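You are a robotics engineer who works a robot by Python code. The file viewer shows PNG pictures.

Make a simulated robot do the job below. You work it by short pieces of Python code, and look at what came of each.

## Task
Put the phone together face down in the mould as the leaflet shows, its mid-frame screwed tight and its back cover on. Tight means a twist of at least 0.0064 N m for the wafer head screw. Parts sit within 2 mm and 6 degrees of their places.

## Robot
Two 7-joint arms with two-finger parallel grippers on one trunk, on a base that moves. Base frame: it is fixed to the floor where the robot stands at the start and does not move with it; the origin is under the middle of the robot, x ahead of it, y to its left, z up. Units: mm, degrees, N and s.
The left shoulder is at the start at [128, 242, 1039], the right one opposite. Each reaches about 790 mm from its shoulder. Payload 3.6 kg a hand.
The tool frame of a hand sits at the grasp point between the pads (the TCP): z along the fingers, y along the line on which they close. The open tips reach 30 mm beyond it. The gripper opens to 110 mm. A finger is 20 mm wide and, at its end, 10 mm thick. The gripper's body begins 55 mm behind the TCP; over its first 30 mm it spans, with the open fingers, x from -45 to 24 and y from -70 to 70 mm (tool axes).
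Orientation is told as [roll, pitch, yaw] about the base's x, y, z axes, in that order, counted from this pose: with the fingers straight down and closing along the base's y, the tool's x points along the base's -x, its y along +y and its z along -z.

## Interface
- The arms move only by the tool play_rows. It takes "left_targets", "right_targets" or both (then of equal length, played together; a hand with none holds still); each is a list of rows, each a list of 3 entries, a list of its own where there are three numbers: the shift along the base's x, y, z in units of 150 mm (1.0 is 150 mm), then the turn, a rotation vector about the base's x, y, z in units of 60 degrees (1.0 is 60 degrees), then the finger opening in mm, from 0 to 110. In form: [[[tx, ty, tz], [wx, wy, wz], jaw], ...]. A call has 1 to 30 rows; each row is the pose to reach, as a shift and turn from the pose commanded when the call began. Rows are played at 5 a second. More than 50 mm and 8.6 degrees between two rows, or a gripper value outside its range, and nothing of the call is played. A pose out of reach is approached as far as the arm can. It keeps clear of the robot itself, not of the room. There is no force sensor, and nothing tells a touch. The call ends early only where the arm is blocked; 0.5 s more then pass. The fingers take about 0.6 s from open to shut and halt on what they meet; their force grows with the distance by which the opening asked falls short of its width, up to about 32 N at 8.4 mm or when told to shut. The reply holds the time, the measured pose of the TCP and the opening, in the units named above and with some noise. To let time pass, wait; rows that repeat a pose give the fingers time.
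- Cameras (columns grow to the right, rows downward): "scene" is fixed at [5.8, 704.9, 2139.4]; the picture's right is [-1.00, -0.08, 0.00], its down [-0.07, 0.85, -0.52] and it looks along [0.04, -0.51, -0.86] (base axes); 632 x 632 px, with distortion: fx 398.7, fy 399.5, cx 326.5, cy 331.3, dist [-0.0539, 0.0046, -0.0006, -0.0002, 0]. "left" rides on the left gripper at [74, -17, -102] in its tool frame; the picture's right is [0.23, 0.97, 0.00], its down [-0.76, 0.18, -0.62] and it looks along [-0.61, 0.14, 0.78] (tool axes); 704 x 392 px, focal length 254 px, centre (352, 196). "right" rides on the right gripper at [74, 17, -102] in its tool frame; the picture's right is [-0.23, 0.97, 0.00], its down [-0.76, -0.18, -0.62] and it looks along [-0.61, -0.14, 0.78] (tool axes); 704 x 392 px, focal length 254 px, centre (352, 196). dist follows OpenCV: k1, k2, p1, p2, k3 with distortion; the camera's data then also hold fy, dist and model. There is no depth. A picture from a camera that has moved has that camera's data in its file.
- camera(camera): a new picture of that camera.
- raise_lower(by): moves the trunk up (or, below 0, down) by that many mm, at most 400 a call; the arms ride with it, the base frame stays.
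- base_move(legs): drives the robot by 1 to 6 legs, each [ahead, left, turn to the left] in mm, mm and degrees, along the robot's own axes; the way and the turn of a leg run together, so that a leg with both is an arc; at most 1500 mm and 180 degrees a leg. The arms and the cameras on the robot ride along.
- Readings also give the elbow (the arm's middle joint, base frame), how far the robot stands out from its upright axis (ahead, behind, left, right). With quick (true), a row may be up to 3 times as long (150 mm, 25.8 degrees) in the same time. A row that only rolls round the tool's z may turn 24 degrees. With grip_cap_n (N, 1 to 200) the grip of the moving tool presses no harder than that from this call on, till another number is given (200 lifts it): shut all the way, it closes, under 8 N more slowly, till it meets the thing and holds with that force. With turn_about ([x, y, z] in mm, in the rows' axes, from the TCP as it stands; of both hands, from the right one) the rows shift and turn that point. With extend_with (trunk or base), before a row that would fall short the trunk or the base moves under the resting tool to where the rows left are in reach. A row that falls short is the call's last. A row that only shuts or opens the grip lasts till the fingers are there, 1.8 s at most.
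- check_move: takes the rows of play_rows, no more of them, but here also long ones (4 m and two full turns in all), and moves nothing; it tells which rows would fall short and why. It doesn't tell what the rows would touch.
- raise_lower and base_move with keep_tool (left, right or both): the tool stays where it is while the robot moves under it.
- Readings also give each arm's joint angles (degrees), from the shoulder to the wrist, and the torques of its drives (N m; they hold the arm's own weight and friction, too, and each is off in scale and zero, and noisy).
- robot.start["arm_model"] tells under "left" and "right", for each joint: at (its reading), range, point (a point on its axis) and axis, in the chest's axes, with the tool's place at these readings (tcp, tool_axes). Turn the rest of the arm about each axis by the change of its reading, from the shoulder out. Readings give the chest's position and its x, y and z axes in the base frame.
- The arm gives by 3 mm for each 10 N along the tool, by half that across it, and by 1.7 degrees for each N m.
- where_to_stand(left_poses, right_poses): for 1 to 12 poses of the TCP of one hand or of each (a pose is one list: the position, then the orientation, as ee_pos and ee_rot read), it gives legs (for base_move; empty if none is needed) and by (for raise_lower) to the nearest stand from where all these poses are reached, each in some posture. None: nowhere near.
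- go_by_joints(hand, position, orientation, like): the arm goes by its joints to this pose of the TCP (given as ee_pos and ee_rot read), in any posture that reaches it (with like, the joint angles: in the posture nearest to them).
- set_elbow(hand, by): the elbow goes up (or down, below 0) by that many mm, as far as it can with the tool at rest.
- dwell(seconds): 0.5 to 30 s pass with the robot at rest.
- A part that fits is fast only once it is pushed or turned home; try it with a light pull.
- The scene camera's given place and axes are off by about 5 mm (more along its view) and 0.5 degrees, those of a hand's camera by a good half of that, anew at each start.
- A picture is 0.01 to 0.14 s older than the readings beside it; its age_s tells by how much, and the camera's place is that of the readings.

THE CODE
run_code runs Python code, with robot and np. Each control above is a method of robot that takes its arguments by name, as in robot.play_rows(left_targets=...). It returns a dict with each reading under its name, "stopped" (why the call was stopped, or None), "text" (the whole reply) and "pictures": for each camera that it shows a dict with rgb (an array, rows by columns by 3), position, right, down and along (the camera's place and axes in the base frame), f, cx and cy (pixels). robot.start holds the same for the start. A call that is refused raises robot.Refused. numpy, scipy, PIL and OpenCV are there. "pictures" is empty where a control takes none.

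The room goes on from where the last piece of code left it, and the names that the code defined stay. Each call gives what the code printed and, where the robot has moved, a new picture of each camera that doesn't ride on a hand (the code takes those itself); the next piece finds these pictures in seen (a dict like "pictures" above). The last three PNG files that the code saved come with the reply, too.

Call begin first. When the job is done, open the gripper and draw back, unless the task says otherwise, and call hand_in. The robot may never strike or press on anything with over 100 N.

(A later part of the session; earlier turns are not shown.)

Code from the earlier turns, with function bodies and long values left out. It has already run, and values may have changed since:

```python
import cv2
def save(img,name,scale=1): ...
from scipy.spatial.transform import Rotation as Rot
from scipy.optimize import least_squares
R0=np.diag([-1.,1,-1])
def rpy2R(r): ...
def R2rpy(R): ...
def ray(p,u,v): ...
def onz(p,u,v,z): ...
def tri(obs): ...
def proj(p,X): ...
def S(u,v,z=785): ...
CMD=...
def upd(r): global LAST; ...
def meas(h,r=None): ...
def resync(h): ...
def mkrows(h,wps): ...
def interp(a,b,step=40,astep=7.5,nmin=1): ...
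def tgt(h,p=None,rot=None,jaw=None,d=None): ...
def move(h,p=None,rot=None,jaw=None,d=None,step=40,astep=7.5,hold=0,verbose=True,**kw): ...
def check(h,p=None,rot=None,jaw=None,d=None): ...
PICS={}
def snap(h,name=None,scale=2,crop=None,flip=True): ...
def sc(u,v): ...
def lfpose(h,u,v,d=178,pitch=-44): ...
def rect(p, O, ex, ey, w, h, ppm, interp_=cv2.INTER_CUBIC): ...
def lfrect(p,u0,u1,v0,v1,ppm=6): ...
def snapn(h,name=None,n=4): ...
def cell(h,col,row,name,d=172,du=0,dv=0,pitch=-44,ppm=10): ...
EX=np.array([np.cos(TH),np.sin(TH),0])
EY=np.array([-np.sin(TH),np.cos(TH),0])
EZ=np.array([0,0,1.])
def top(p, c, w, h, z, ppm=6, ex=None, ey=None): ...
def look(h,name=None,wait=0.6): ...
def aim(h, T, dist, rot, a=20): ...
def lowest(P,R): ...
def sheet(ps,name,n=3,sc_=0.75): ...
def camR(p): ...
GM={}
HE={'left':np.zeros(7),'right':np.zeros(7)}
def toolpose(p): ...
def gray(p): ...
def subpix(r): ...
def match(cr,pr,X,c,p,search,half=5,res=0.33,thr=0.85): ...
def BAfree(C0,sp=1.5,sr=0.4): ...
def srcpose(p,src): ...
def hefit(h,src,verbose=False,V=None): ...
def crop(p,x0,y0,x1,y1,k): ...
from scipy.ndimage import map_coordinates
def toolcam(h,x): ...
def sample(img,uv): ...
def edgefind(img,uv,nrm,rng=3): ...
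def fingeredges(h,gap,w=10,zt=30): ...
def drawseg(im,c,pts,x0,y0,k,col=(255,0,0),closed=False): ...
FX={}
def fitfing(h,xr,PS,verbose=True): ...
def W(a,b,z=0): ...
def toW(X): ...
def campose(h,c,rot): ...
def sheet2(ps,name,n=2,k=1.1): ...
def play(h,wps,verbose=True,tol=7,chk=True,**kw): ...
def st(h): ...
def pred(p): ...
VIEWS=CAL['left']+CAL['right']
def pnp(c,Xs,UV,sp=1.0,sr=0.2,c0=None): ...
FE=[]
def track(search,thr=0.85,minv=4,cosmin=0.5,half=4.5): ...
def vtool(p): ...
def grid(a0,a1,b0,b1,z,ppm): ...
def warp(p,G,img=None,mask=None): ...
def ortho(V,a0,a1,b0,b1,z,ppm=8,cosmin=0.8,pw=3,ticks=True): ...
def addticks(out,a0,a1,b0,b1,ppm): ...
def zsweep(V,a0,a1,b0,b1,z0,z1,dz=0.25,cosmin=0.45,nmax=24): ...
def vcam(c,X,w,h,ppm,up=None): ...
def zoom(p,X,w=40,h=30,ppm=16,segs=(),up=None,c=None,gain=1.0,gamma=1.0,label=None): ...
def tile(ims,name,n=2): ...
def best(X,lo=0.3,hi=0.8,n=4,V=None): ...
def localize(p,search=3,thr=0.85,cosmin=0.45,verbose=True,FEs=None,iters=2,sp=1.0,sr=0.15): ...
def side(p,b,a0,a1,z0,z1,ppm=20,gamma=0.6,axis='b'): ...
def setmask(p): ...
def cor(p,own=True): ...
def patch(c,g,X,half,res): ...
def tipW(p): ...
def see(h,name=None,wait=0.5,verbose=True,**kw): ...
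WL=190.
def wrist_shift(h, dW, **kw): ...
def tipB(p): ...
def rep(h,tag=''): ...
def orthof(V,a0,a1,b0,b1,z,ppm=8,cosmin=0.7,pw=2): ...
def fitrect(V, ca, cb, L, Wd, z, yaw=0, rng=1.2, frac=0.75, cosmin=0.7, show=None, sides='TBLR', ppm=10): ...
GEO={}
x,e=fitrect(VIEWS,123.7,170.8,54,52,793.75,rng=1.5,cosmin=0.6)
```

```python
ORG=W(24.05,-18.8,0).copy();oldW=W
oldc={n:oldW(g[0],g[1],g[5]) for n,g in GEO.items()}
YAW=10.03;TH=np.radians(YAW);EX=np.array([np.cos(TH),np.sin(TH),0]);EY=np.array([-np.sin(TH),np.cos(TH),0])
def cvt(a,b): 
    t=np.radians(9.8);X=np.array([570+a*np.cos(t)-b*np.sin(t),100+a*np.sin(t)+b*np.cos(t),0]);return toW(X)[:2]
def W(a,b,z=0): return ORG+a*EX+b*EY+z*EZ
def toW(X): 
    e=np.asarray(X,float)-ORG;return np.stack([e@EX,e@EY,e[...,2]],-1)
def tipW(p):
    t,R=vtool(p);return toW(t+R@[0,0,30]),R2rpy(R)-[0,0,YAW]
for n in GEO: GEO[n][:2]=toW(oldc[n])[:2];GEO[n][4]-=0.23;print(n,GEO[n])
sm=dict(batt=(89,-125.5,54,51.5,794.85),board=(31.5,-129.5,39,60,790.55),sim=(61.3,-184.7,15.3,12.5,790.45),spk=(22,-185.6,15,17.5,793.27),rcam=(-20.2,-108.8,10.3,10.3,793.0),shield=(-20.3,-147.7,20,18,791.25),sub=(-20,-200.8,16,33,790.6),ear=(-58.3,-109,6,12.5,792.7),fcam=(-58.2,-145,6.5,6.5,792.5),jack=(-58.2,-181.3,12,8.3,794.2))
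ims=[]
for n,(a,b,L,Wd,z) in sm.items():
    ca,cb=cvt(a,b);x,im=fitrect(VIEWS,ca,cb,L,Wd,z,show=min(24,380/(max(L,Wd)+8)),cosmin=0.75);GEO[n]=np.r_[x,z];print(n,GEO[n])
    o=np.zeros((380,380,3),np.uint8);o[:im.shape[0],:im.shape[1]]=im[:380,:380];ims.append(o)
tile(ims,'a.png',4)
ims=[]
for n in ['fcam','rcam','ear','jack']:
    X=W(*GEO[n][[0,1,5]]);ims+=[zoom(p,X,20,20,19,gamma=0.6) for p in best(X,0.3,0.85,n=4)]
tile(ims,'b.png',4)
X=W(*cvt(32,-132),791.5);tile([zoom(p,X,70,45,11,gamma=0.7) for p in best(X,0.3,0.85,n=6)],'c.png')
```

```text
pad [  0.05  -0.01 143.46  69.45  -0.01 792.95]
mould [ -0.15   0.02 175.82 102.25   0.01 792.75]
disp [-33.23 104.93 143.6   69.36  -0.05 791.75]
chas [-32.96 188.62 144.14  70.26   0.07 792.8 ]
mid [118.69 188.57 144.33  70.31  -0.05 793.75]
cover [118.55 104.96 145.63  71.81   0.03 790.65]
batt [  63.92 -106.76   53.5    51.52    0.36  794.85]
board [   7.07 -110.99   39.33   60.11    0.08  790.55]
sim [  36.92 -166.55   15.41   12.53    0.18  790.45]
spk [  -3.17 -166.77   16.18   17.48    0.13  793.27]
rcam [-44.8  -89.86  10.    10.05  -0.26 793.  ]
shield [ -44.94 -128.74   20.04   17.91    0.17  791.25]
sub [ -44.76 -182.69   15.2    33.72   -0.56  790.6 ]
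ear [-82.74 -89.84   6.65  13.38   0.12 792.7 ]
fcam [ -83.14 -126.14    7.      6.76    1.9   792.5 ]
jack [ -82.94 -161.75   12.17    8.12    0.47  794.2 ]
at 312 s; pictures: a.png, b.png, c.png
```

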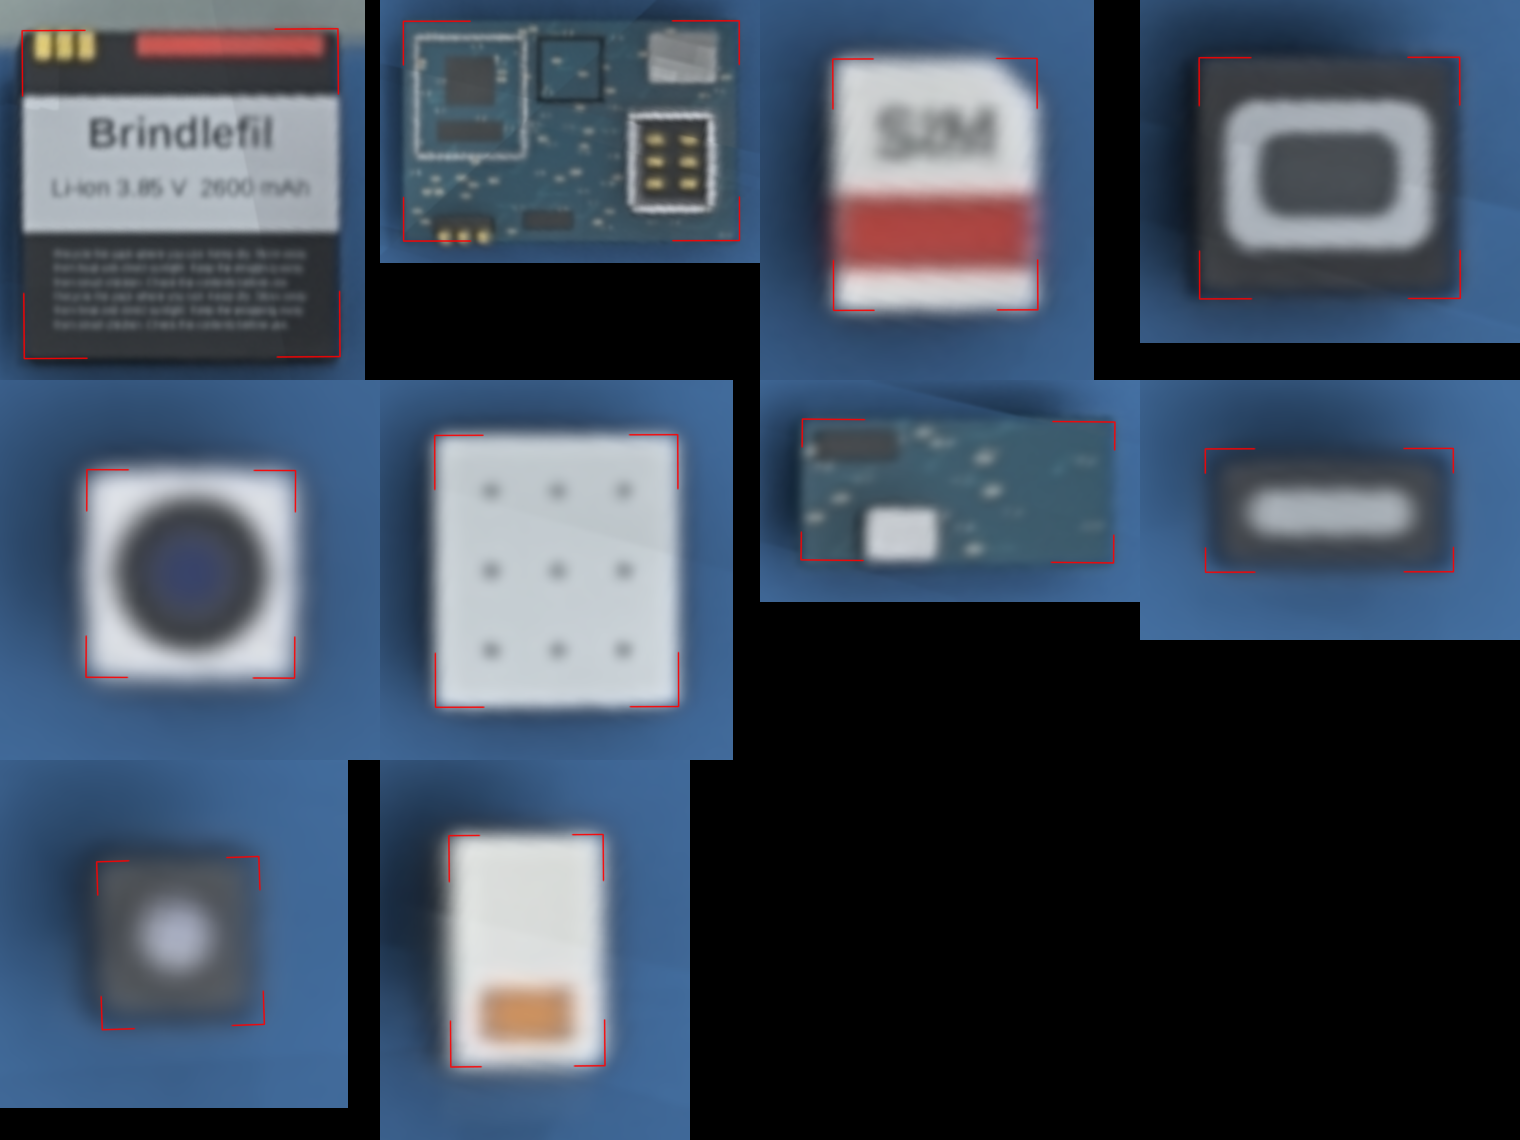

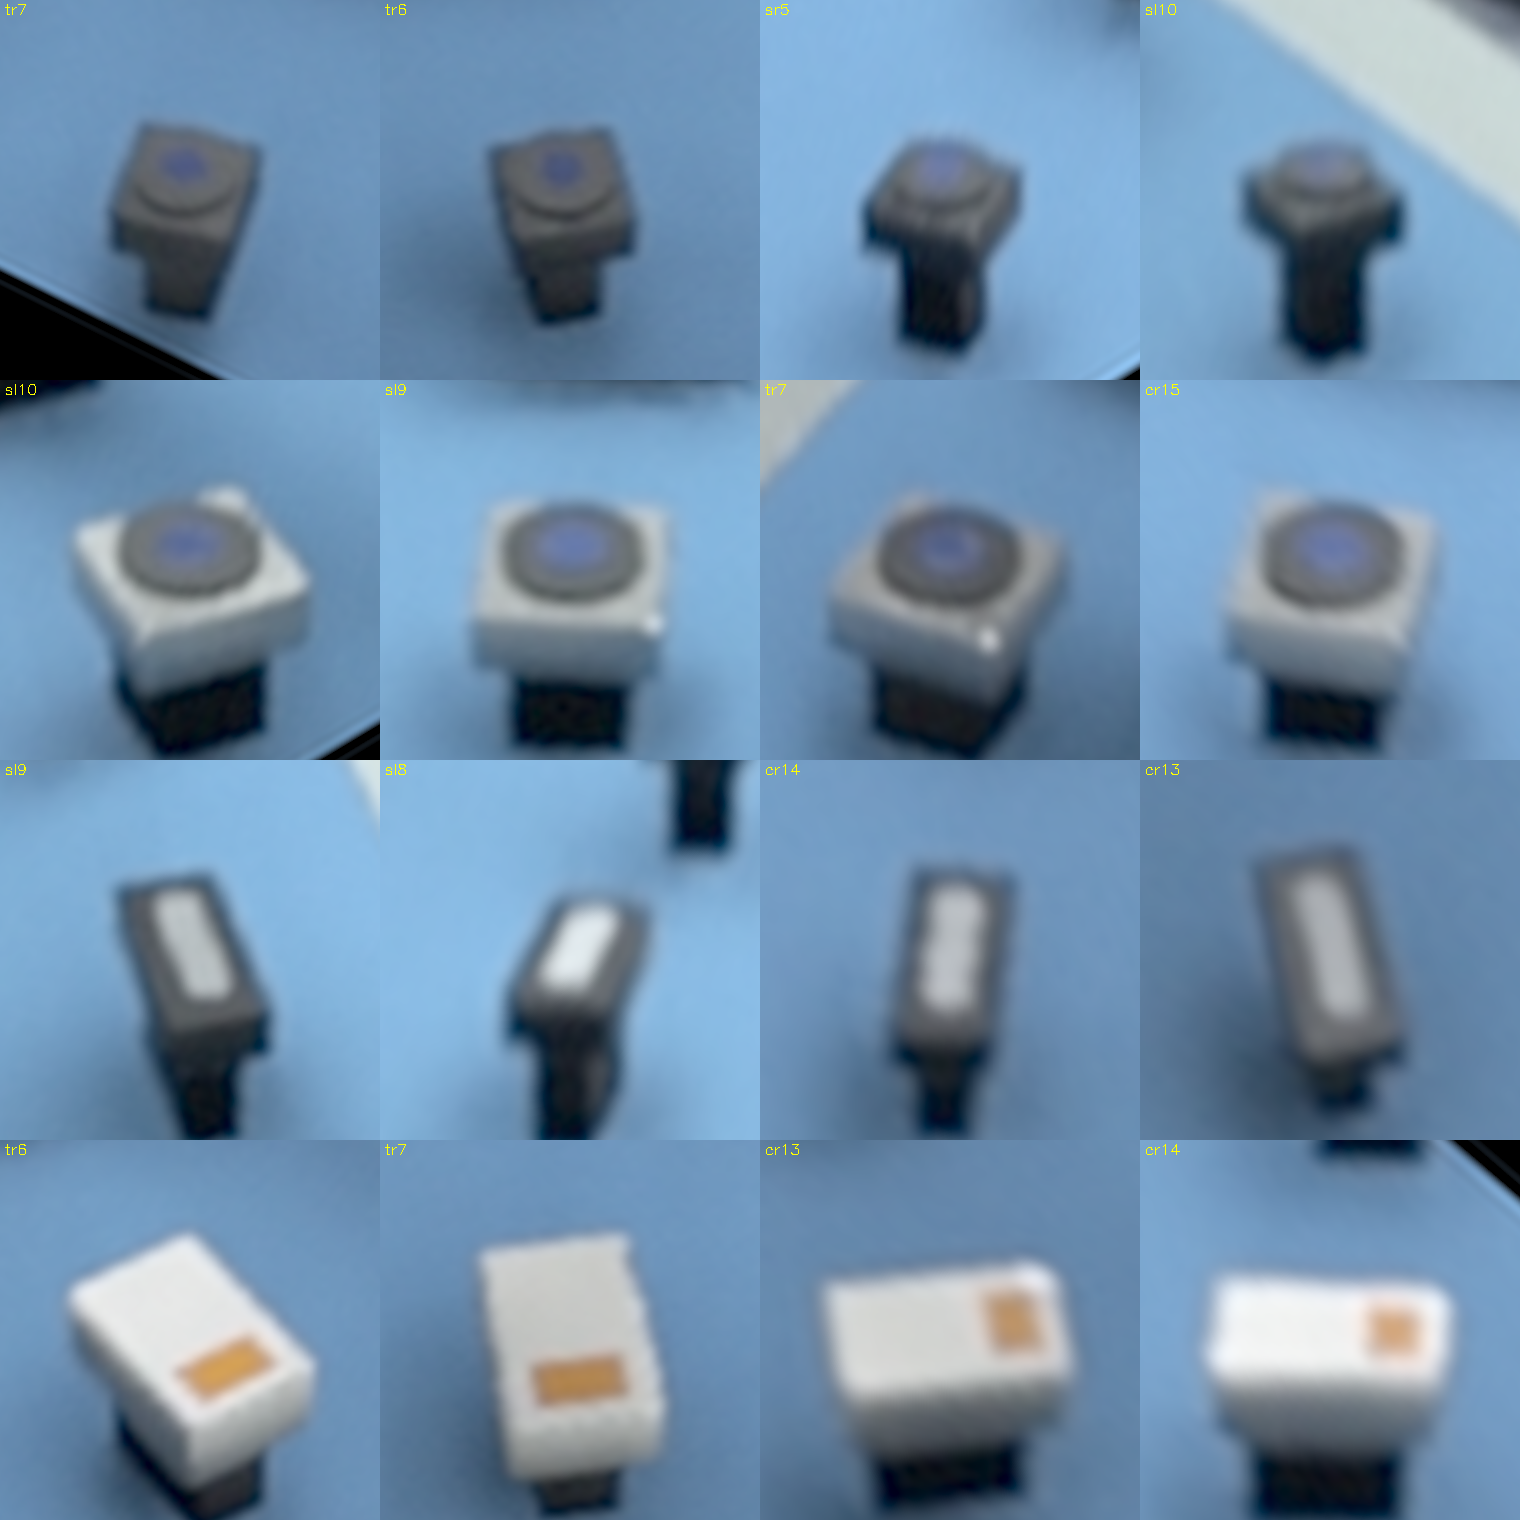

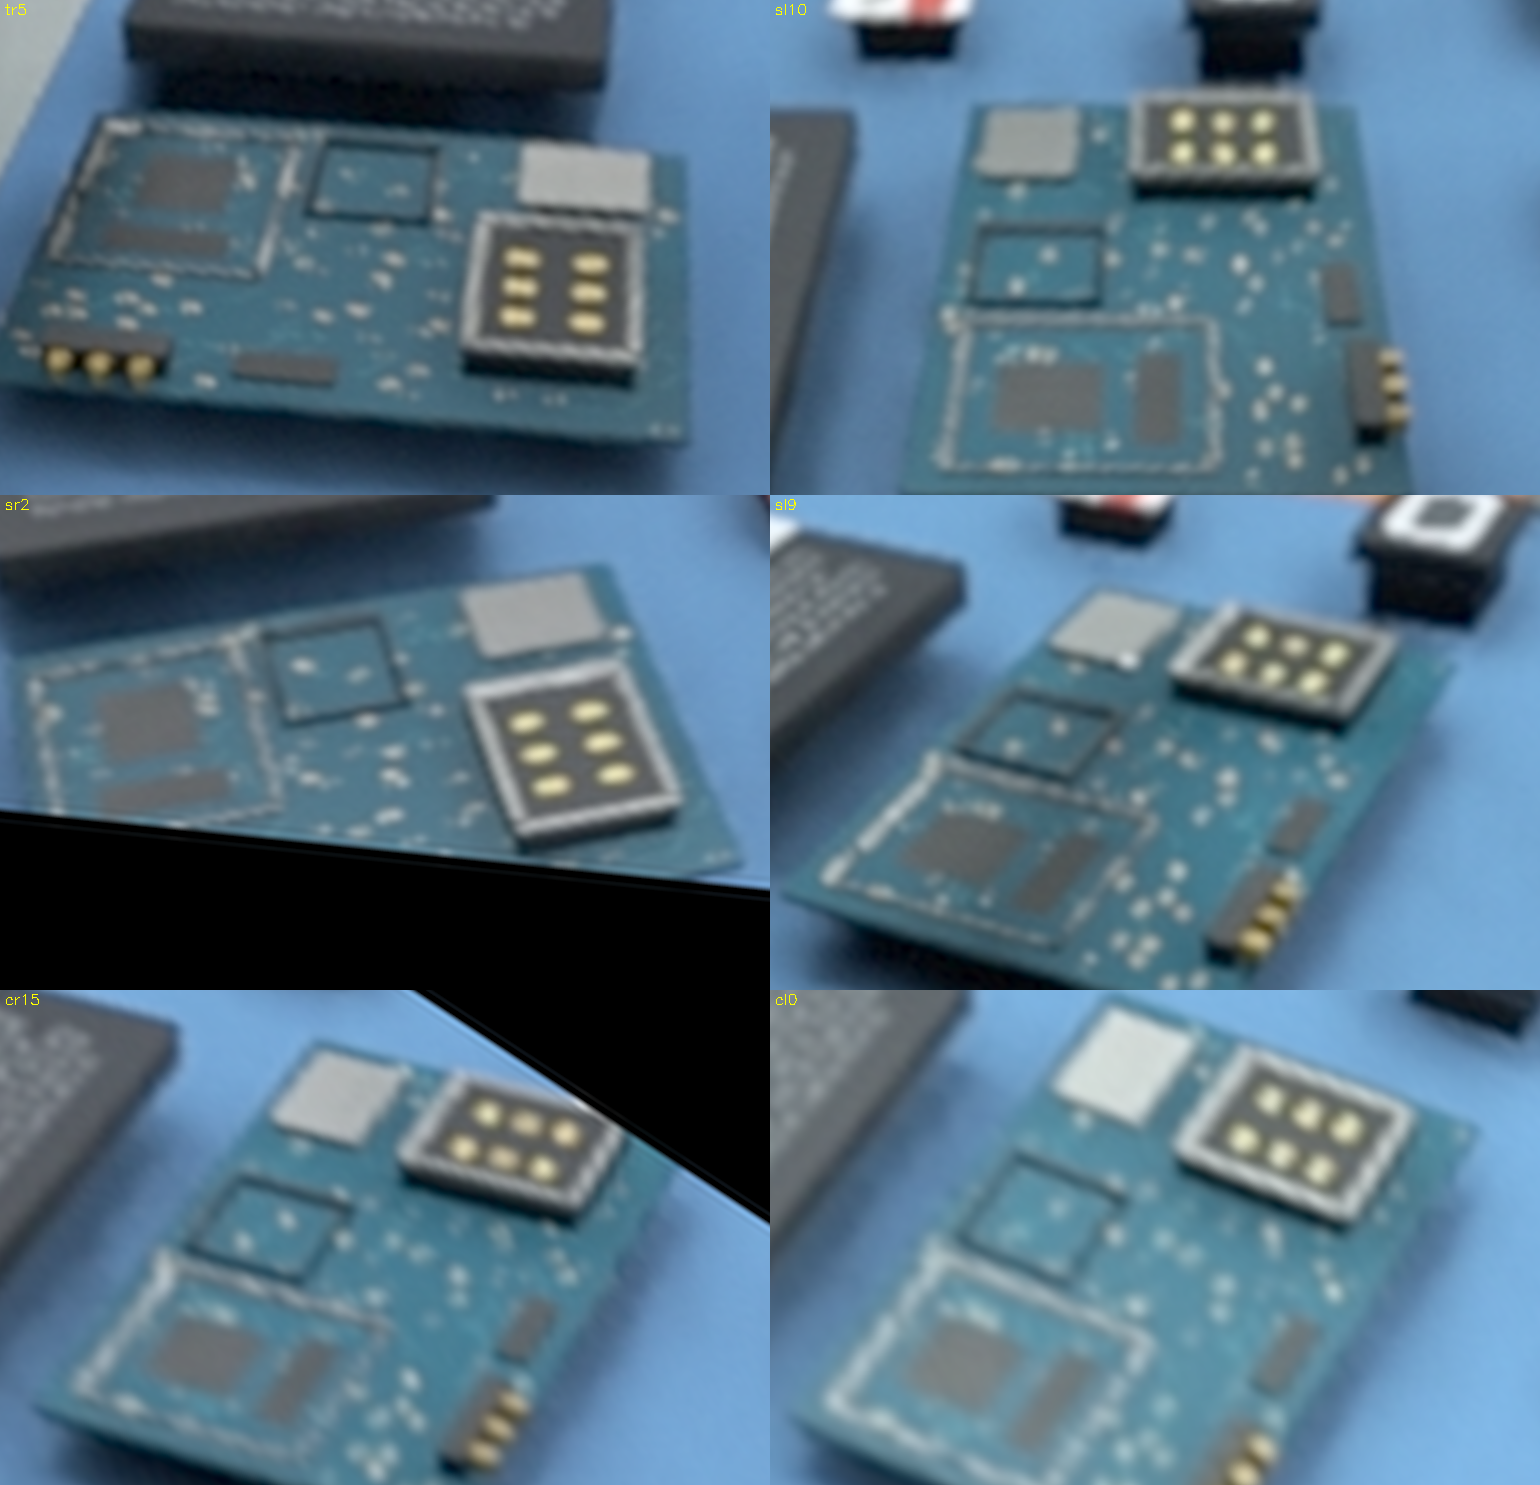

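```python
BIAS={'left':np.zeros(3),'right':np.zeros(3)};RB={'left':np.zeros(3),'right':np.zeros(3)}
def RW(rpy): return Rot.from_euler('z',YAW,degrees=True).as_matrix()@rpy2R(rpy)
def cmdfor(h,tip,rpy,pt=(0,0,30.)):
    R=Rot.from_rotvec(-RB[h],degrees=True).as_matrix()@RW(rpy)
    return W(*tip)-BIAS[h]-RW(rpy)@(np.array(pt)-[0,0,30])-30*R[:,2],R
def go(h,tip,rpy=(0,0,0),jaw=None,pt=(0,0,30.),step=30,verbose=False,**kw):
    P,R=cmdfor(h,tip,rpy,pt);return move(h,p=P,rot=R,jaw=jaw,step=step,verbose=verbose,**kw)
def ptW(p,pt=(0,0,30.)):
    t,R=vtool(p);return toW(t+R@np.array(pt,float))
def learn(h,p,w=0.5,wr=0.5):
    t,R=vtool(p);P,Rc=p['cmd']
    BIAS[h]+=w*((t+30*R[:,2])-(P+30*Rc[:,2])-BIAS[h]);RB[h]+=wr*(Rot.from_matrix(R@Rc.T).as_rotvec(degrees=True)-RB[h])
def servo(h,tip,rpy=(0,0,0),tol=(0.3,0.3,0.4),tr=0.45,pt=(0,0,30.),n=30,up=1.2,verbose=True,minn=8,**kw):
    tol=np.array(tol)
    for i in range(n):
        P,R=cmdfor(h,tip,rpy,pt);j=CMD[h][2]
        if np.linalg.norm(P-CMD[h][0])<0.8 and i>0: play(h,[(P+[0,0,up],R,j),(P,R,j)],verbose=False,chk=False)
        else: move(h,p=P,rot=R,step=10,verbose=False,chk=(i==0))
        p=see(h,verbose=False,**kw)
        if 'vis' not in p or p['loc'][0]<minn: print('poor localisation',p.get('loc'));raise RuntimeError('loc')
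        e=ptW(p,pt)-tip;er=Rot.from_matrix(vtool(p)[1]@RW(rpy).T).as_rotvec(degrees=True)
        ok=(np.abs(e)<=tol).all() and (np.abs(er)<=tr).all()
        learn(h,p,0.8 if i==0 and np.abs(e).max()>1.2 else 0.35,0.5 if np.abs(er).max()>0.3 else 0.0)
        if ok: break
    if verbose: print('servo',h,'tries',i+1,'ok',ok,'at',ptW(p,pt),'err',e,'rot',er,'gap',p['gap'],'n',p['loc'][0],'sd',p['loc'][3][3:])
    if not ok: raise RuntimeError('servo')
    return p
go('left',(0,0,830),jaw=0)
p=servo('left',(0,0,797),tol=(1,1,0.6))
for z in [795,794,793,792,791,790,789,791,793,795]:
    go('left',(0,0,z));p=see('left',verbose=False);print(z,*tipW(p),'read',toW(p['tcp'])[2]-30,p['tau'])
go('left',(0,0,830))
save(p['rgb'],'a.png',2)
```

```text
servo left tries 2 ok True at [ -0.35   0.52 797.23] err [-0.35  0.52  0.23] rot [-0.22  0.   -0.11] gap 0.1 n 99 sd [0.03 0.04 0.03]
795 [ -0.37   0.45 794.98] [-0.21  0.01 -0.12] read 793.9 [21.38  0.2   6.63  0.56  0.05 -0.23 -0.09]
794 [  0.08  -0.14 793.92] [-0.13 -0.02 -0.08] read 794.1 [20.93 -2.03  6.52  0.46  0.16  0.17 -0.07]
793 [  0.03  -0.31 793.92] [-0.13 -0.04 -0.09] read 794.1 [20.52 -1.17  6.54  0.6   0.22  0.11 -0.06]
792 [  0.02  -0.31 793.9 ] [-0.17 -0.1  -0.11] read 794.1 [18.06 -1.13  5.48  0.45  0.4   0.07 -0.05]
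791 [  0.02  -0.31 793.9 ] [-0.17 -0.11 -0.11] read 794.1 [17.87 -0.89  5.38  0.75  0.42  0.05 -0.04]
790 [  0.01  -0.33 793.9 ] [-0.27 -0.13 -0.12] read 794.1 [15.49  0.42  4.04  0.22  0.34 -0.25 -0.04]
789 [  0.    -0.32 793.91] [-0.29 -0.13 -0.12] read 794.1 [15.53  0.22  3.89  0.48  0.3  -0.28 -0.05]
791 [  0.03  -0.32 793.9 ] [-0.18 -0.11 -0.12] read 794.1 [17.24 -1.44  4.66  0.4   0.37  0.05 -0.02]
793 [  0.12  -0.39 793.92] [-0.17  0.04 -0.09] read 794.1 [21.2  -0.34  6.61  0.28 -0.2  -0.23 -0.06]
795 [  0.21  -0.35 795.1 ] [-0.22  0.01 -0.1 ] read 795.1 [21.67 -1.06  6.9   0.47  0.03 -0.22 -0.04]
at 326 s; pictures: scene, a.png
```

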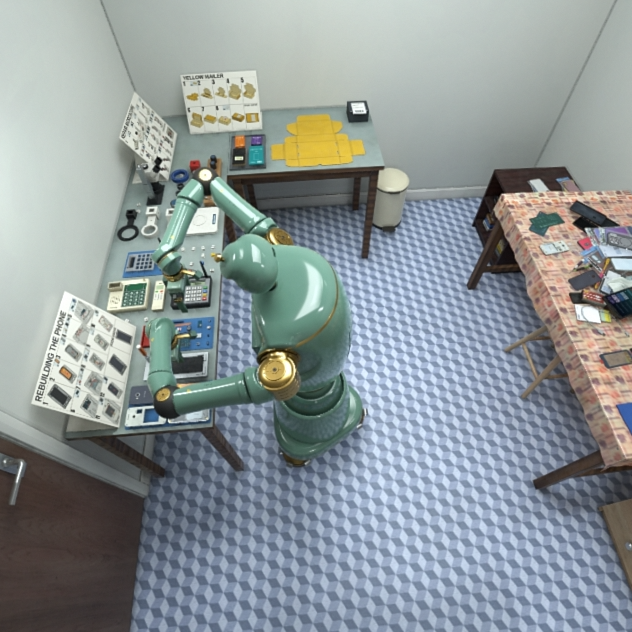

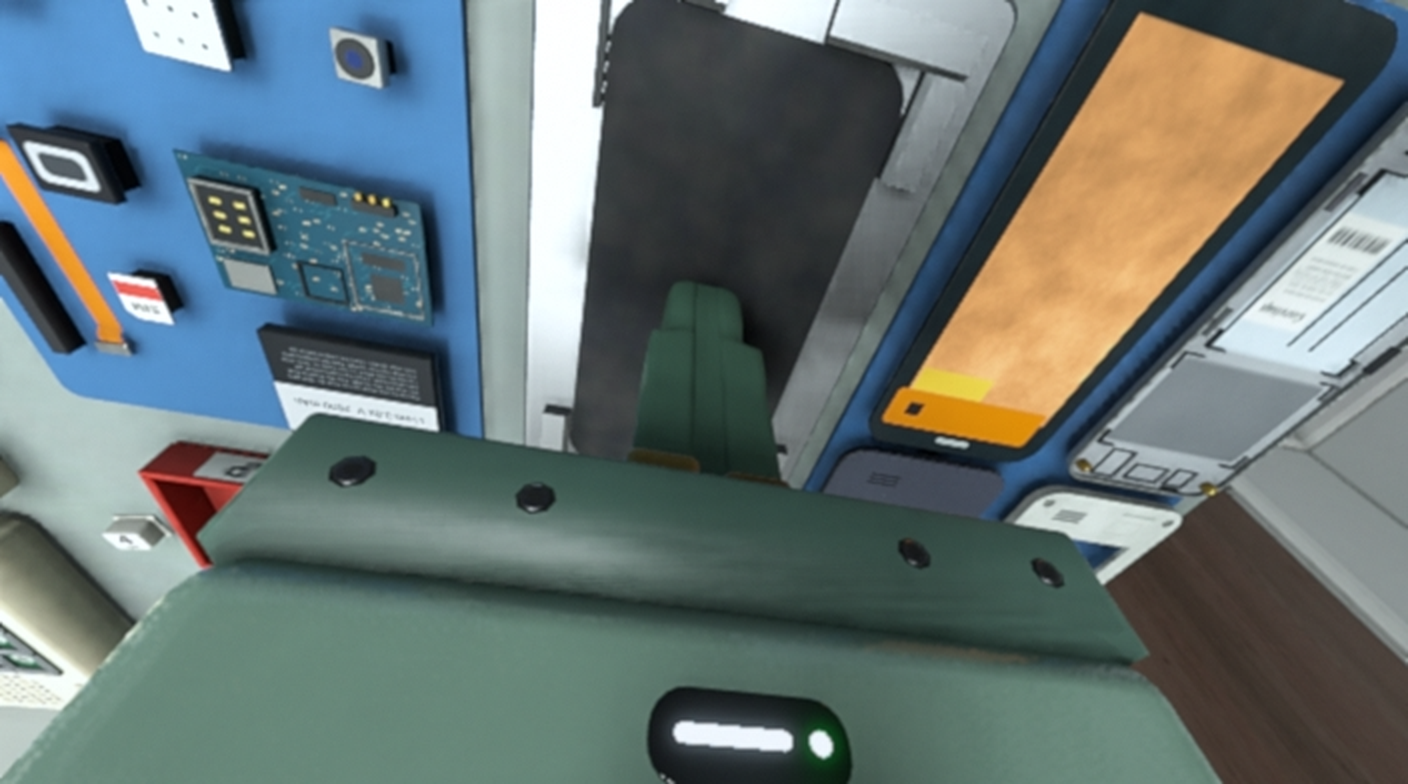

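```python
for h in HE: HE[h][3:6]=FX[h][3:6]+GM[h][1].T@np.array([0,0,-1.0])
BIAS['left'][2]-=1.0
def featoff(a0,a1,b0,b1,z0=784,z1=900):
    n=0
    for f in FE:
        w=toW(f['X'])
        if a0<w[0]<a1 and b0<w[1]<b1 and z0<w[2]<z1 and not f.get('off'): f['off']=True;n+=1
    return n
def partoff(n,m=4):
    g=GEO[n];return featoff(g[0]-g[2]/2-m,g[0]+g[2]/2+m,g[1]-g[3]/2-m,g[1]+g[3]/2+m)
g=GEO['disp']
go('left',(g[0],g[1],830),jaw=74.5)
p=servo('left',(g[0],g[1],797),tol=(0.6,0.6,0.8))
p=servo('left',(g[0],g[1],790.0),tol=(0.4,0.4,0.25),tr=0.35)
PICS['g_disp0']=p
print('off',partoff('disp'))
move('left',jaw=0,grip_cap_n=15,hold=3)
p=see('left','g_disp1')
move('left',d=[0,0,6],step=2)
p2=see('left','g_disp2')
save(np.vstack([PICS['g_disp1']['rgb'][:260],p2['rgb'][:260]]),'a.png',2)
```

```text
servo left tries 1 ok True at [-33.61 104.98 797.65] err [-0.38  0.05  0.65] rot [-0.25 -0.06  0.22] gap 74.7 n 63 sd [0.02 0.05 0.06]
servo left tries 9 ok True at [-32.98 105.17 789.83] err [ 0.24  0.24 -0.17] rot [-0.26 -0.03  0.21] gap 74.7 n 48 sd [0.02 0.04 0.05]
off 29
left t 340.9 W [-35.47 104.91 821.9 ] err [-2.61 -0.44  1.94] rot [-0.3, 0.0, 10.2] gap 69.3 q [88.7, 29.2, -100.7, 106.8, 102.6, -92.3, 107.9]
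see tip [-33.62 105.31 790.12] rpy [-0.26  0.1   0.2 ] | read [-35.47 104.76 791.9 ] gap 69.3 | n 42 e 0.16 [0.02 0.05 0.06]
left t 342.3 W [-34.46 104.33 826.8 ] err [-1.51 -0.84  0.84] rot [-0.4, 0.0, 10.2] gap 69.3 q [89.4, 29.2, -100.6, 107.3, 103.4, -92.7, 108.4]
see tip [-33.8  104.56 795.63] rpy [-0.28  0.08  0.2 ] | read [-33.91 104.38 797.1 ] gap 69.3 | n 49 e 0.15 [0.02 0.05 0.05]
at 343 s; pictures: scene, a.png
```

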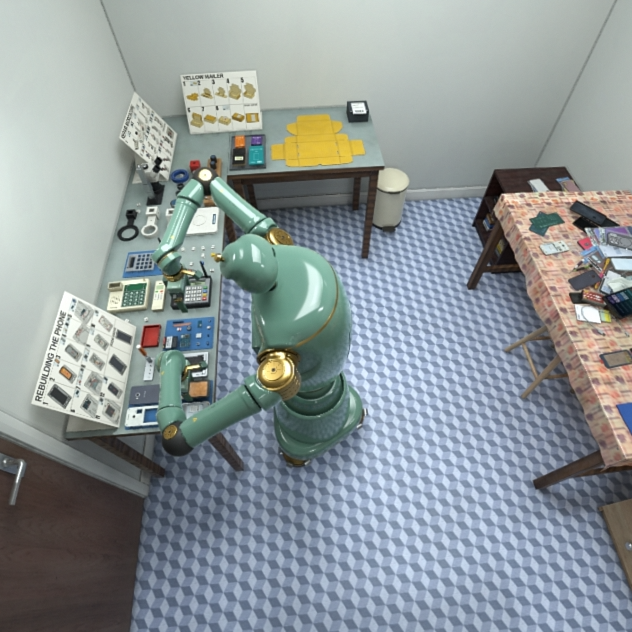

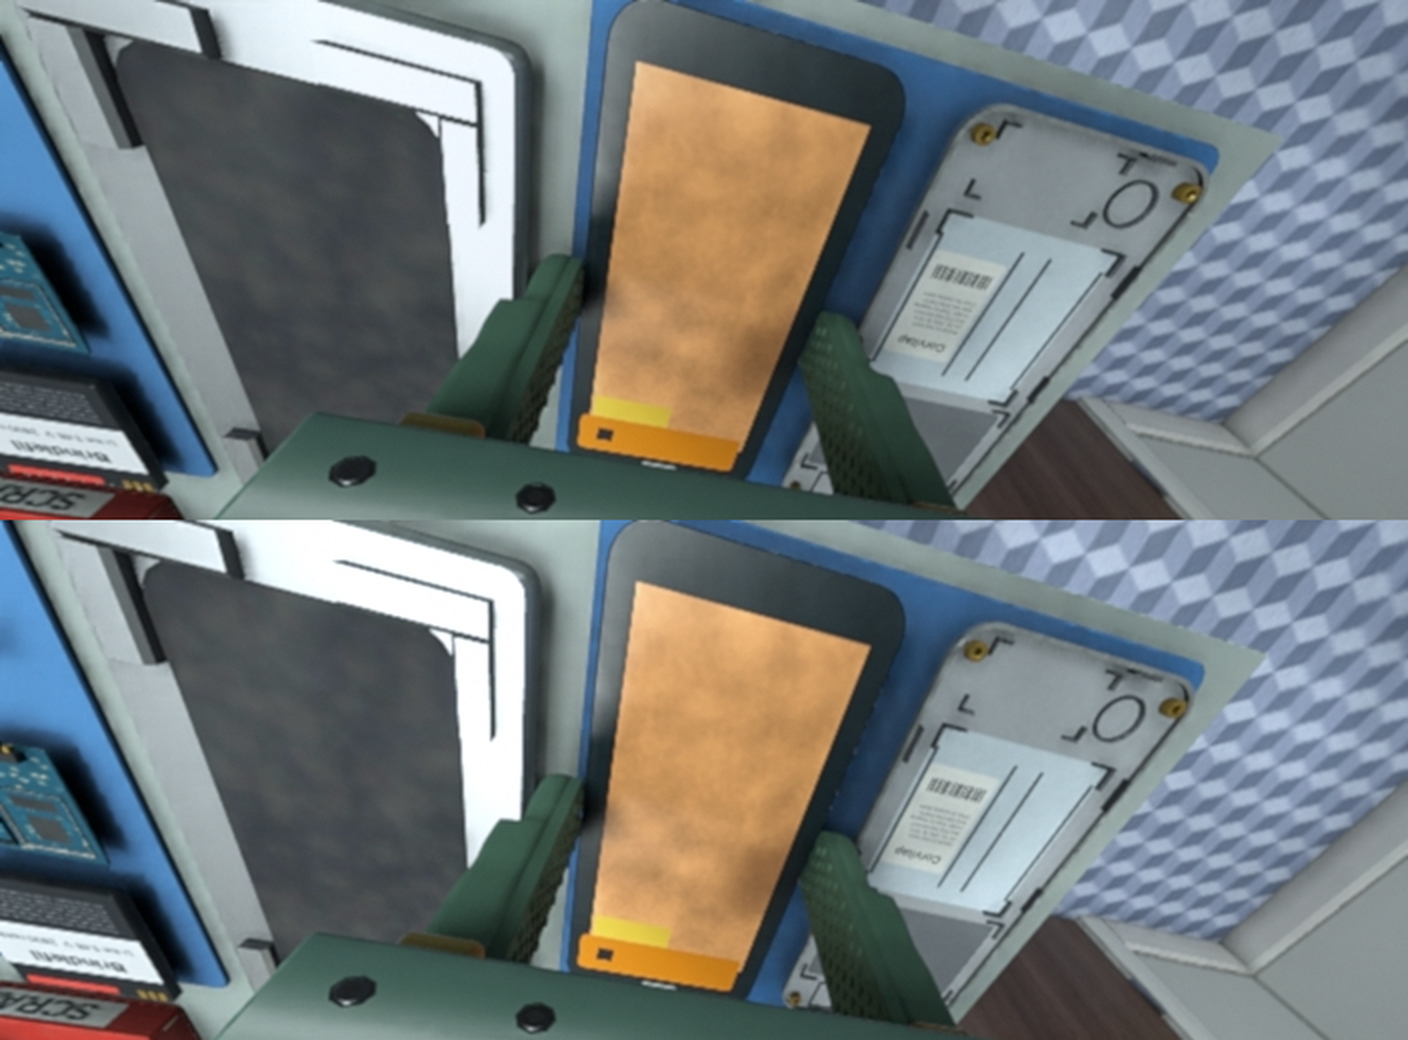

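```python
TPL={}
def mktpl(n,g=None,inset=0.6,ppm=None,V=None,zfun=None,keep=None):
    g=GEO[n] if g is None else g;ppm=ppm or (3 if g[2]*g[3]>1500 else 6)
    a0,a1,b0,b1=g[0]-g[2]/2-2,g[0]+g[2]/2+2,g[1]-g[3]/2-2,g[1]+g[3]/2+2
    O=orthof(V or VIEWS,a0,a1,b0,b1,g[5],ppm,0.7);G=toW(grid(a0,a1,b0,b1,g[5],ppm))
    th=np.radians(g[4]);d=G[...,:2]-g[:2];u=d@[np.cos(th),np.sin(th)];v=d@[-np.sin(th),np.cos(th)]
    m=(np.abs(u)<g[2]/2-inset)&(np.abs(v)<g[3]/2-inset)&(O.sum(-1)>1)
    if keep is not None: m&=keep(u,v)
    TPL[n]=dict(O=O,m=m,uv=np.stack([u,v,0*u],-1),ppm=ppm)
def Tmat(x):  # a,b,z,roll,pitch,yaw in W -> base position and rotation of the part's top centre
    return W(*x[:3]),Rot.from_euler('z',YAW,degrees=True).as_matrix()@Rot.from_euler('xyz',x[3:],degrees=True).as_matrix()
def Tinv(P,R): return np.r_[toW(P),Rot.from_matrix(Rot.from_euler('z',-YAW,degrees=True).as_matrix()@R).as_euler('xyz',degrees=True)]
def occl(p,X,gap=None):
    # True where the point X is hidden by a finger (exact boxes)
    t,R=vtool(p);c=R.T@(cor(p)['position']-t);Y=(X-t)@R;g=p['gap']/2+0.2;hid=np.zeros(X.shape[:-1],bool);d=Y-c
    for sg in(-1,1):
        for lo,hi in(([-10.3,g,-60],[10.3,g+10.5,29.5]),([-10.3,g,-60],[10.3,g+17,8])):
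            lo=np.array(lo,float);hi=np.array(hi,float)
            if sg<0: lo[1],hi[1]=-hi[1],-lo[1]
            t0=(lo-c)/d;t1=(hi-c)/d;tn=np.minimum(t0,t1).max(-1);tf=np.maximum(t0,t1).min(-1)
            hid|=(tn<tf)&(tn<0.999)
    return hid
BODY={}
for h in HE:
    q=dict(hand=h,gap=2000.);m=np.full((392,704),255,np.uint8)
    body={'left':[(160,498),(215,438),(260,390),(350,400),(438,427),(897,502),(1064,520),(1150,660),(1215,784),(0,784),(0,775),(205,570)],'right':[(303,570),(333,520),(495,502),(962,429),(1050,405),(1127,402),(1173,450),(1188,535),(1183,565),(1372,784),(183,784),(258,650)]}[h]
    cv2.fillPoly(m,[(np.array(body)/2).round().astype(np.int32)],0);m=cv2.erode(m,np.ones((5,5),np.uint8));m[:2]=0;m[:,:2]=0;m[:,-2:]=0;BODY[h]=m
def align(ps,n,x0,sig=(2,2,0.01,0.01,0.01,3),hp=2.5,search=0,show=None,verbose=True):
    if isinstance(ps,dict): ps=[ps]
    T=TPL[n];x0=np.array(x0,float);sig=np.array(sig,float);ppm=T['ppm']
    def pts(x): P,R=Tmat(x);return P+T['uv']@R.T
    def hpf(I,m):
        k=hp*ppm;w=cv2.GaussianBlur(m.astype(np.float32),(0,0),k)[...,None]+1e-4
        return (I-cv2.GaussianBlur(I*m[...,None],(0,0),k)/w)[m]
    def one(p,x,m,Tn):
        I=hpf(warp(p,pts(x),p['rgb'].astype(np.float32))[0],m);I=I/np.sqrt((I**2).mean());return (I-Tn).ravel()
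    def setup(x):
        out=[]
        for p in ps:
            X=pts(x);m=warp(p,X,mask=BODY[p['hand']])[1]&~cv2.dilate(occl(p,X).astype(np.uint8),np.ones((int(ppm*1.2)|1,)*2,np.uint8)).astype(bool)&T['m']
            if m.sum()<30: continue
            Tn=hpf(T['O'],m);out.append((p,m,Tn/np.sqrt((Tn**2).mean())))
        return out
    x=x0.copy()
    if search:
        S_=setup(x);bst=1e18
        for da in np.arange(-search,search+.01,0.5):
            for db in np.arange(-search,search+.01,0.5):
                y=x0+[da,db,0,0,0,0];c=sum((one(p,y,m,Tn)**2).sum() for p,m,Tn in S_)
                if c<bst: bst=c;x=y
    for it in range(2):
        S_=setup(x)
        def res(y): return np.concatenate([one(p,y,m,Tn)/(0.5*ppm) for p,m,Tn in S_]+[(y-x0)/sig])
        def jac(y):
            J=[]
            for k in range(6):
                if sig[k]<0.02: j=np.zeros(len(r0));j[len(r0)-6+k]=1/sig[k];J.append(j);continue
                e=np.zeros(6);e[k]=0.1 if k<3 else 0.2;J.append((res(y+e)-res(y-e))/(2*e[k]))
            return np.array(J).T
        r0=res(x);o=least_squares(res,x,jac=jac,max_nfev=12);x=o.x
    r=o.fun[:-6]*0.5*ppm;ncc=1-(r**2).mean()/2;sd=np.sqrt(np.diag(np.linalg.inv(o.jac.T@o.jac)))
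    if verbose: print('align',n,x,'ncc %.2f'%ncc,'vis %.2f'%(S_[0][1].sum()/T['m'].sum()),'sd',sd)
    if show:
        I=warp(S_[0][0],pts(x))[0];k=show/ppm
        return x,cv2.resize(np.clip(np.hstack([T['O'],I*(0.5+0.5*S_[0][1][...,None])]),0,255).astype(np.uint8),None,fx=k,fy=k,interpolation=cv2.INTER_CUBIC)
    return x
def x6(n): g=GEO[n];return np.array([g[0],g[1],g[5],0,0,g[4]])
def inhand(p,x):
    t,R=vtool(p);P,Rp=Tmat(x);return R.T@(P-t),R.T@Rp
def fromhand(p,H):
    t,R=vtool(p);return Tinv(t+R@H[0],R@H[1])
def showH(H): print('in hand',H[0]-[0,0,30],Rot.from_matrix(R0@H[1]).as_euler('xyz',degrees=True))
mktpl('disp',inset=3)
x=align(PICS['g_disp0'],'disp',x6('disp'),sig=(2,2,1,1,1,3))
x=align(PICS['g_disp1'],'disp',x6('disp'),sig=(2,2,1,1,1,3));H=inhand(PICS['g_disp1'],x);showH(H)
x=align(p2,'disp',fromhand(p2,H),sig=(2,2,1,1,1,3));H=inhand(p2,x);showH(H)
```

```text
align disp [-33.26 104.96 791.65   0.06  -0.02  -0.05] ncc 0.97 vis 0.96 sd [0.01 0.   0.01 0.03 0.01 0.01]
align disp [-33.46 105.49 792.05   0.1   -0.01   0.08] ncc 0.96 vis 0.95 sd [0.01 0.   0.01 0.03 0.02 0.01]
in hand [-0.15  0.18 -1.93] [ 0.37 -0.11 -0.12]
align disp [-33.65 104.74 797.56   0.09  -0.05   0.07] ncc 0.96 vis 0.95 sd [0.01 0.   0.01 0.03 0.02 0.01]
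in hand [-0.15  0.18 -1.93] [ 0.37 -0.13 -0.13]
at 343 s; pictures: none, as the robot has not moved
```

```python
def toolrpy(H,x):
    P,Rp=Tmat(np.array(x,float));R=Rp@H[1].T
    return R2rpy(Rot.from_euler('z',-YAW,degrees=True).as_matrix()@R)
def gopart(h,H,x,**kw): return go(h,x[:3],toolrpy(H,x),pt=H[0],**kw)
def servopart(h,H,x,**kw): return servo(h,np.array(x[:3],float),toolrpy(H,x),pt=H[0],**kw)
move('left',d=[0,0,15],verbose=False)
gopart('left',H,[0,0,812,0,0,0],step=20)
p=servopart('left',H,[0,0,800.5,0,0,0],tol=(0.35,0.35,0.6),tr=0.3)
x=align(p,'disp',fromhand(p,H),sig=(2,2,1,1,1,3));H=inhand(p,x);showH(H)
save(p['rgb'][:260],'a.png',2)
```

```text
servo left tries 4 ok True at [  0.27   0.11 800.51] err [0.27 0.11 0.01] rot [ 0.12 -0.05  0.05] gap 69.3 n 87 sd [0.04 0.07 0.04]
align disp [  0.29   0.09 800.53   0.15  -0.02   0.09] ncc 0.97 vis 0.95 sd [0.01 0.   0.01 0.03 0.02 0.01]
in hand [-0.16  0.15 -1.95] [ 0.41 -0.08 -0.1 ]
at 350 s; pictures: scene, a.png
```

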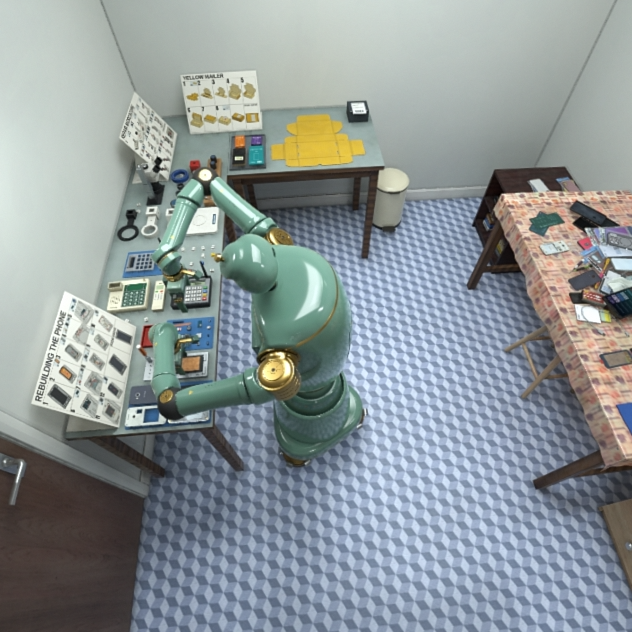

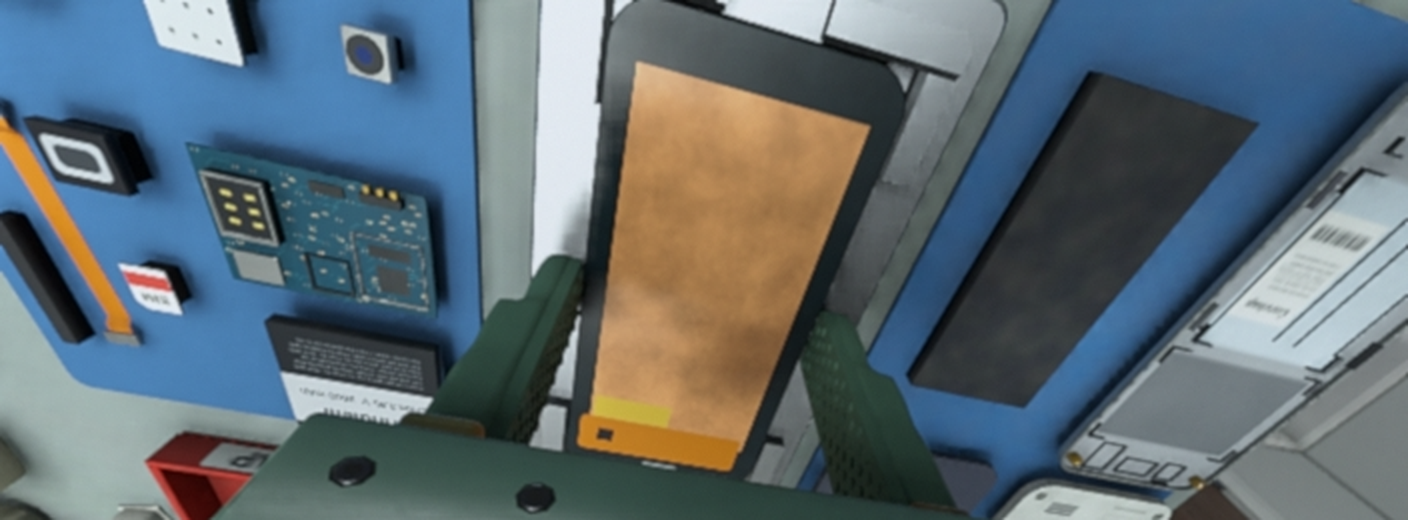

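```python
for z in [798.5,797,795.6,794.4]:
    gopart('left',H,[0,0,z,0,0,0],step=1);p=see('left',verbose=False)
    x=align(p,'disp',fromhand(p,H),sig=(2,2,1,1,1,3));print('  ',z,tipW(p))
if x[2]<795.5:
    move('left',jaw=76,hold=1);p=see('left');x=align(p,'disp',x,sig=(2,2,1,1,1,3))
    move('left',d=[0,0,25],step=10);p=see('left');x=align(p,'disp',x,sig=(2,2,1,1,1,3))
save(p['rgb'][:260],'a.png',2)
```

```text
align disp [  0.61   0.07 798.62   0.19  -0.55   0.08] ncc 0.97 vis 0.95 sd [0.01 0.   0.01 0.03 0.02 0.01]
   798.5 (array([  0.45,  -0.1 , 796.76]), array([-0.26,  0.04,  0.17]))
align disp [ -0.44   0.1  797.37   0.19  -0.55   0.08] ncc 0.97 vis 0.95 sd [0.01 0.   0.01 0.03 0.02 0.01]
   797 (array([ -0.6 ,  -0.06, 795.51]), array([-0.27,  0.03,  0.18]))
align disp [ -0.01  -0.08 796.09   0.12  -0.42   0.04] ncc 0.97 vis 0.95 sd [0.01 0.   0.01 0.03 0.02 0.01]
   795.6 (array([  0.13,  -0.24, 794.27]), array([-0.23,  0.08,  0.17]))
align disp [ -0.45  -0.09 795.64   0.19  -0.09   0.07] ncc 0.97 vis 0.95 sd [0.01 0.   0.01 0.03 0.02 0.01]
   794.4 (array([ -0.06,  -0.25, 792.99]), array([-0.17, -0.05,  0.18]))
at 355 s; pictures: scene, a.png
```

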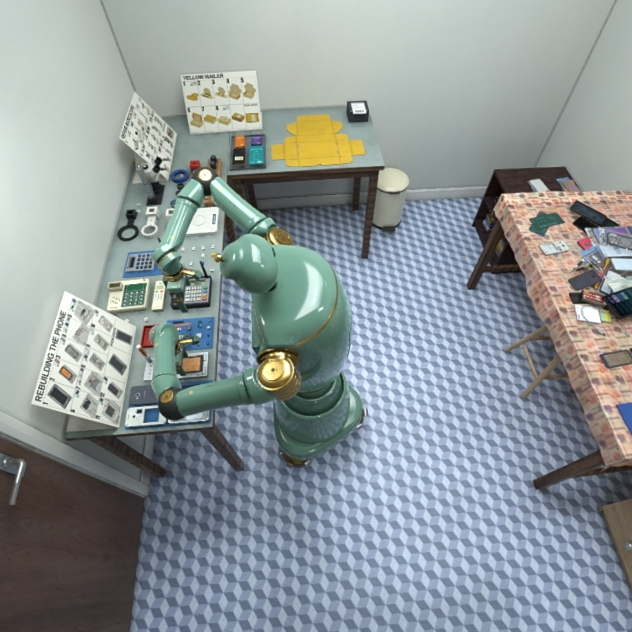

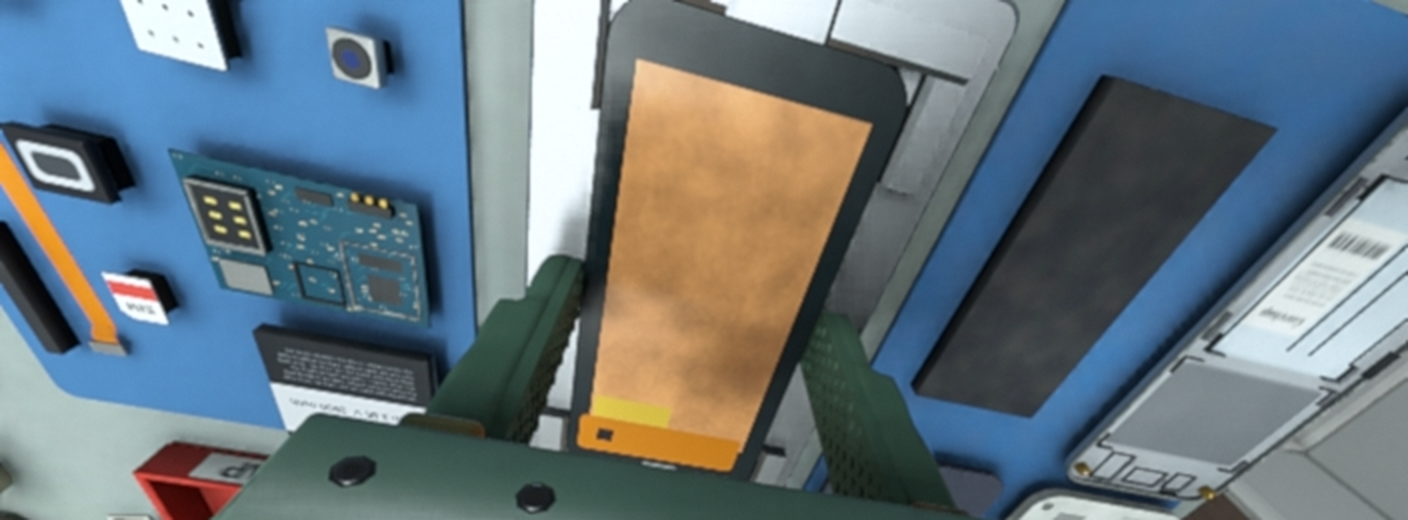

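```python
gopart('left',H,[0,0,795.3,0,0,0]);move('left',jaw=76,hold=1);p=see('left');x=align(p,'disp',x,sig=(2,2,1,1,1,3))
move('left',d=[0,0,25],step=10);p=see('left','m1');x=align(p,'disp',x,sig=(2,2,1,1,1,3))
NV=[p]
for t,r_ in [((60,0,820),(0,0,0)),((20,30,825),(0,-25,-50)),((-20,60,822),(0,0,0))]:
    go('left',t,r_,jaw=100);NV.append(see('left'))
x=align(NV,'disp',x,sig=(2,2,1,1,1,3))
print('pedestal',zsweep(NV,-100,-70,80,130,786,793,0.25),zsweep(NV,-60,0,92,118,786,793,0.25))
tile([zoom(p,W(a,b,795),50,30,14,gamma=0.7) for p,a,b in[(NV[1],65,-28),(NV[1],65,28),(NV[2],65,-28),(NV[2],0,33),(NV[3],-65,-28),(NV[3],-65,28)]],'a.png')
```

```text
left t 356.1 W [ -0.86   0.29 825.6 ] err [-1.62 -0.52  2.07] rot [-0.5, -0.3, 10.2] gap 76.4 q [88.3, 9.5, -98.2, 86.2, 106.5, -94.1, 107.3]
see tip [  0.49  -0.31 793.49] rpy [-0.47 -0.32  0.22] | read [ -0.82  -0.06 795.6 ] gap 76.4 | n 78 e 0.28 [0.03 0.06 0.04]
align disp [ -0.11  -0.13 795.66   0.12  -0.09   0.08] ncc 0.97 vis 0.96 sd [0.01 0.   0.01 0.03 0.01 0.01]
left t 357.6 W [ -0.36  -0.92 849.8 ] err [-0.92 -1.62  1.27] rot [-0.5, -0.3, 10.2] gap 76.4 q [91.3, 9.9, -97.5, 88.2, 109.9, -96.0, 109.0]
see tip [  0.26  -0.48 818.69] rpy [-0.55 -0.27  0.19] | read [ -0.11  -1.2  819.7 ] gap 76.4 | n 115 e 0.24 [0.04 0.07 0.03]
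align disp [ -0.19   0.1  795.79   0.09  -0.04   0.05] ncc 0.98 vis 1.00 sd [0.01 0.   0.02 0.03 0.01 0.01]
see tip [ 59.1   -0.4  819.69] rpy [ 0.06 -0.01  0.17] | read [ 59.7   -0.62 820.5 ] gap 100.5 | n 88 e 0.21 [0.04 0.05 0.04]
see tip [ 20.14  30.38 825.95] rpy [ -0.39 -25.28 -49.74] | read [ 18.89  30.49 826.36] gap 100.5 | n 35 e 0.35 [0.06 0.09 0.07]
see tip [-19.93  60.36 821.26] rpy [-0.24 -0.12  0.09] | read [-20.09  60.56 822.8 ] gap 100.5 | n 82 e 0.19 [0.04 0.06 0.04]
align disp [ -0.13   0.09 795.66  -0.27  -0.07   0.04] ncc 0.96 vis 1.00 sd [0.   0.   0.   0.01 0.   0.  ]
code34:37: RuntimeWarning: invalid value encountered in scalar divide
  A=np.array(A);sc_.append((np.linalg.norm(A.sum(0))**2-len(A))/(len(A)*(len(A)-1)))
code34:37: RuntimeWarning: divide by zero encountered in scalar divide
  A=np.array(A);sc_.append((np.linalg.norm(A.sum(0))**2-len(A))/(len(A)*(len(A)-1)))
pedestal (786.0, nan, 1) (790.34, 0.75, 2)
at 365 s; pictures: scene, a.png
```

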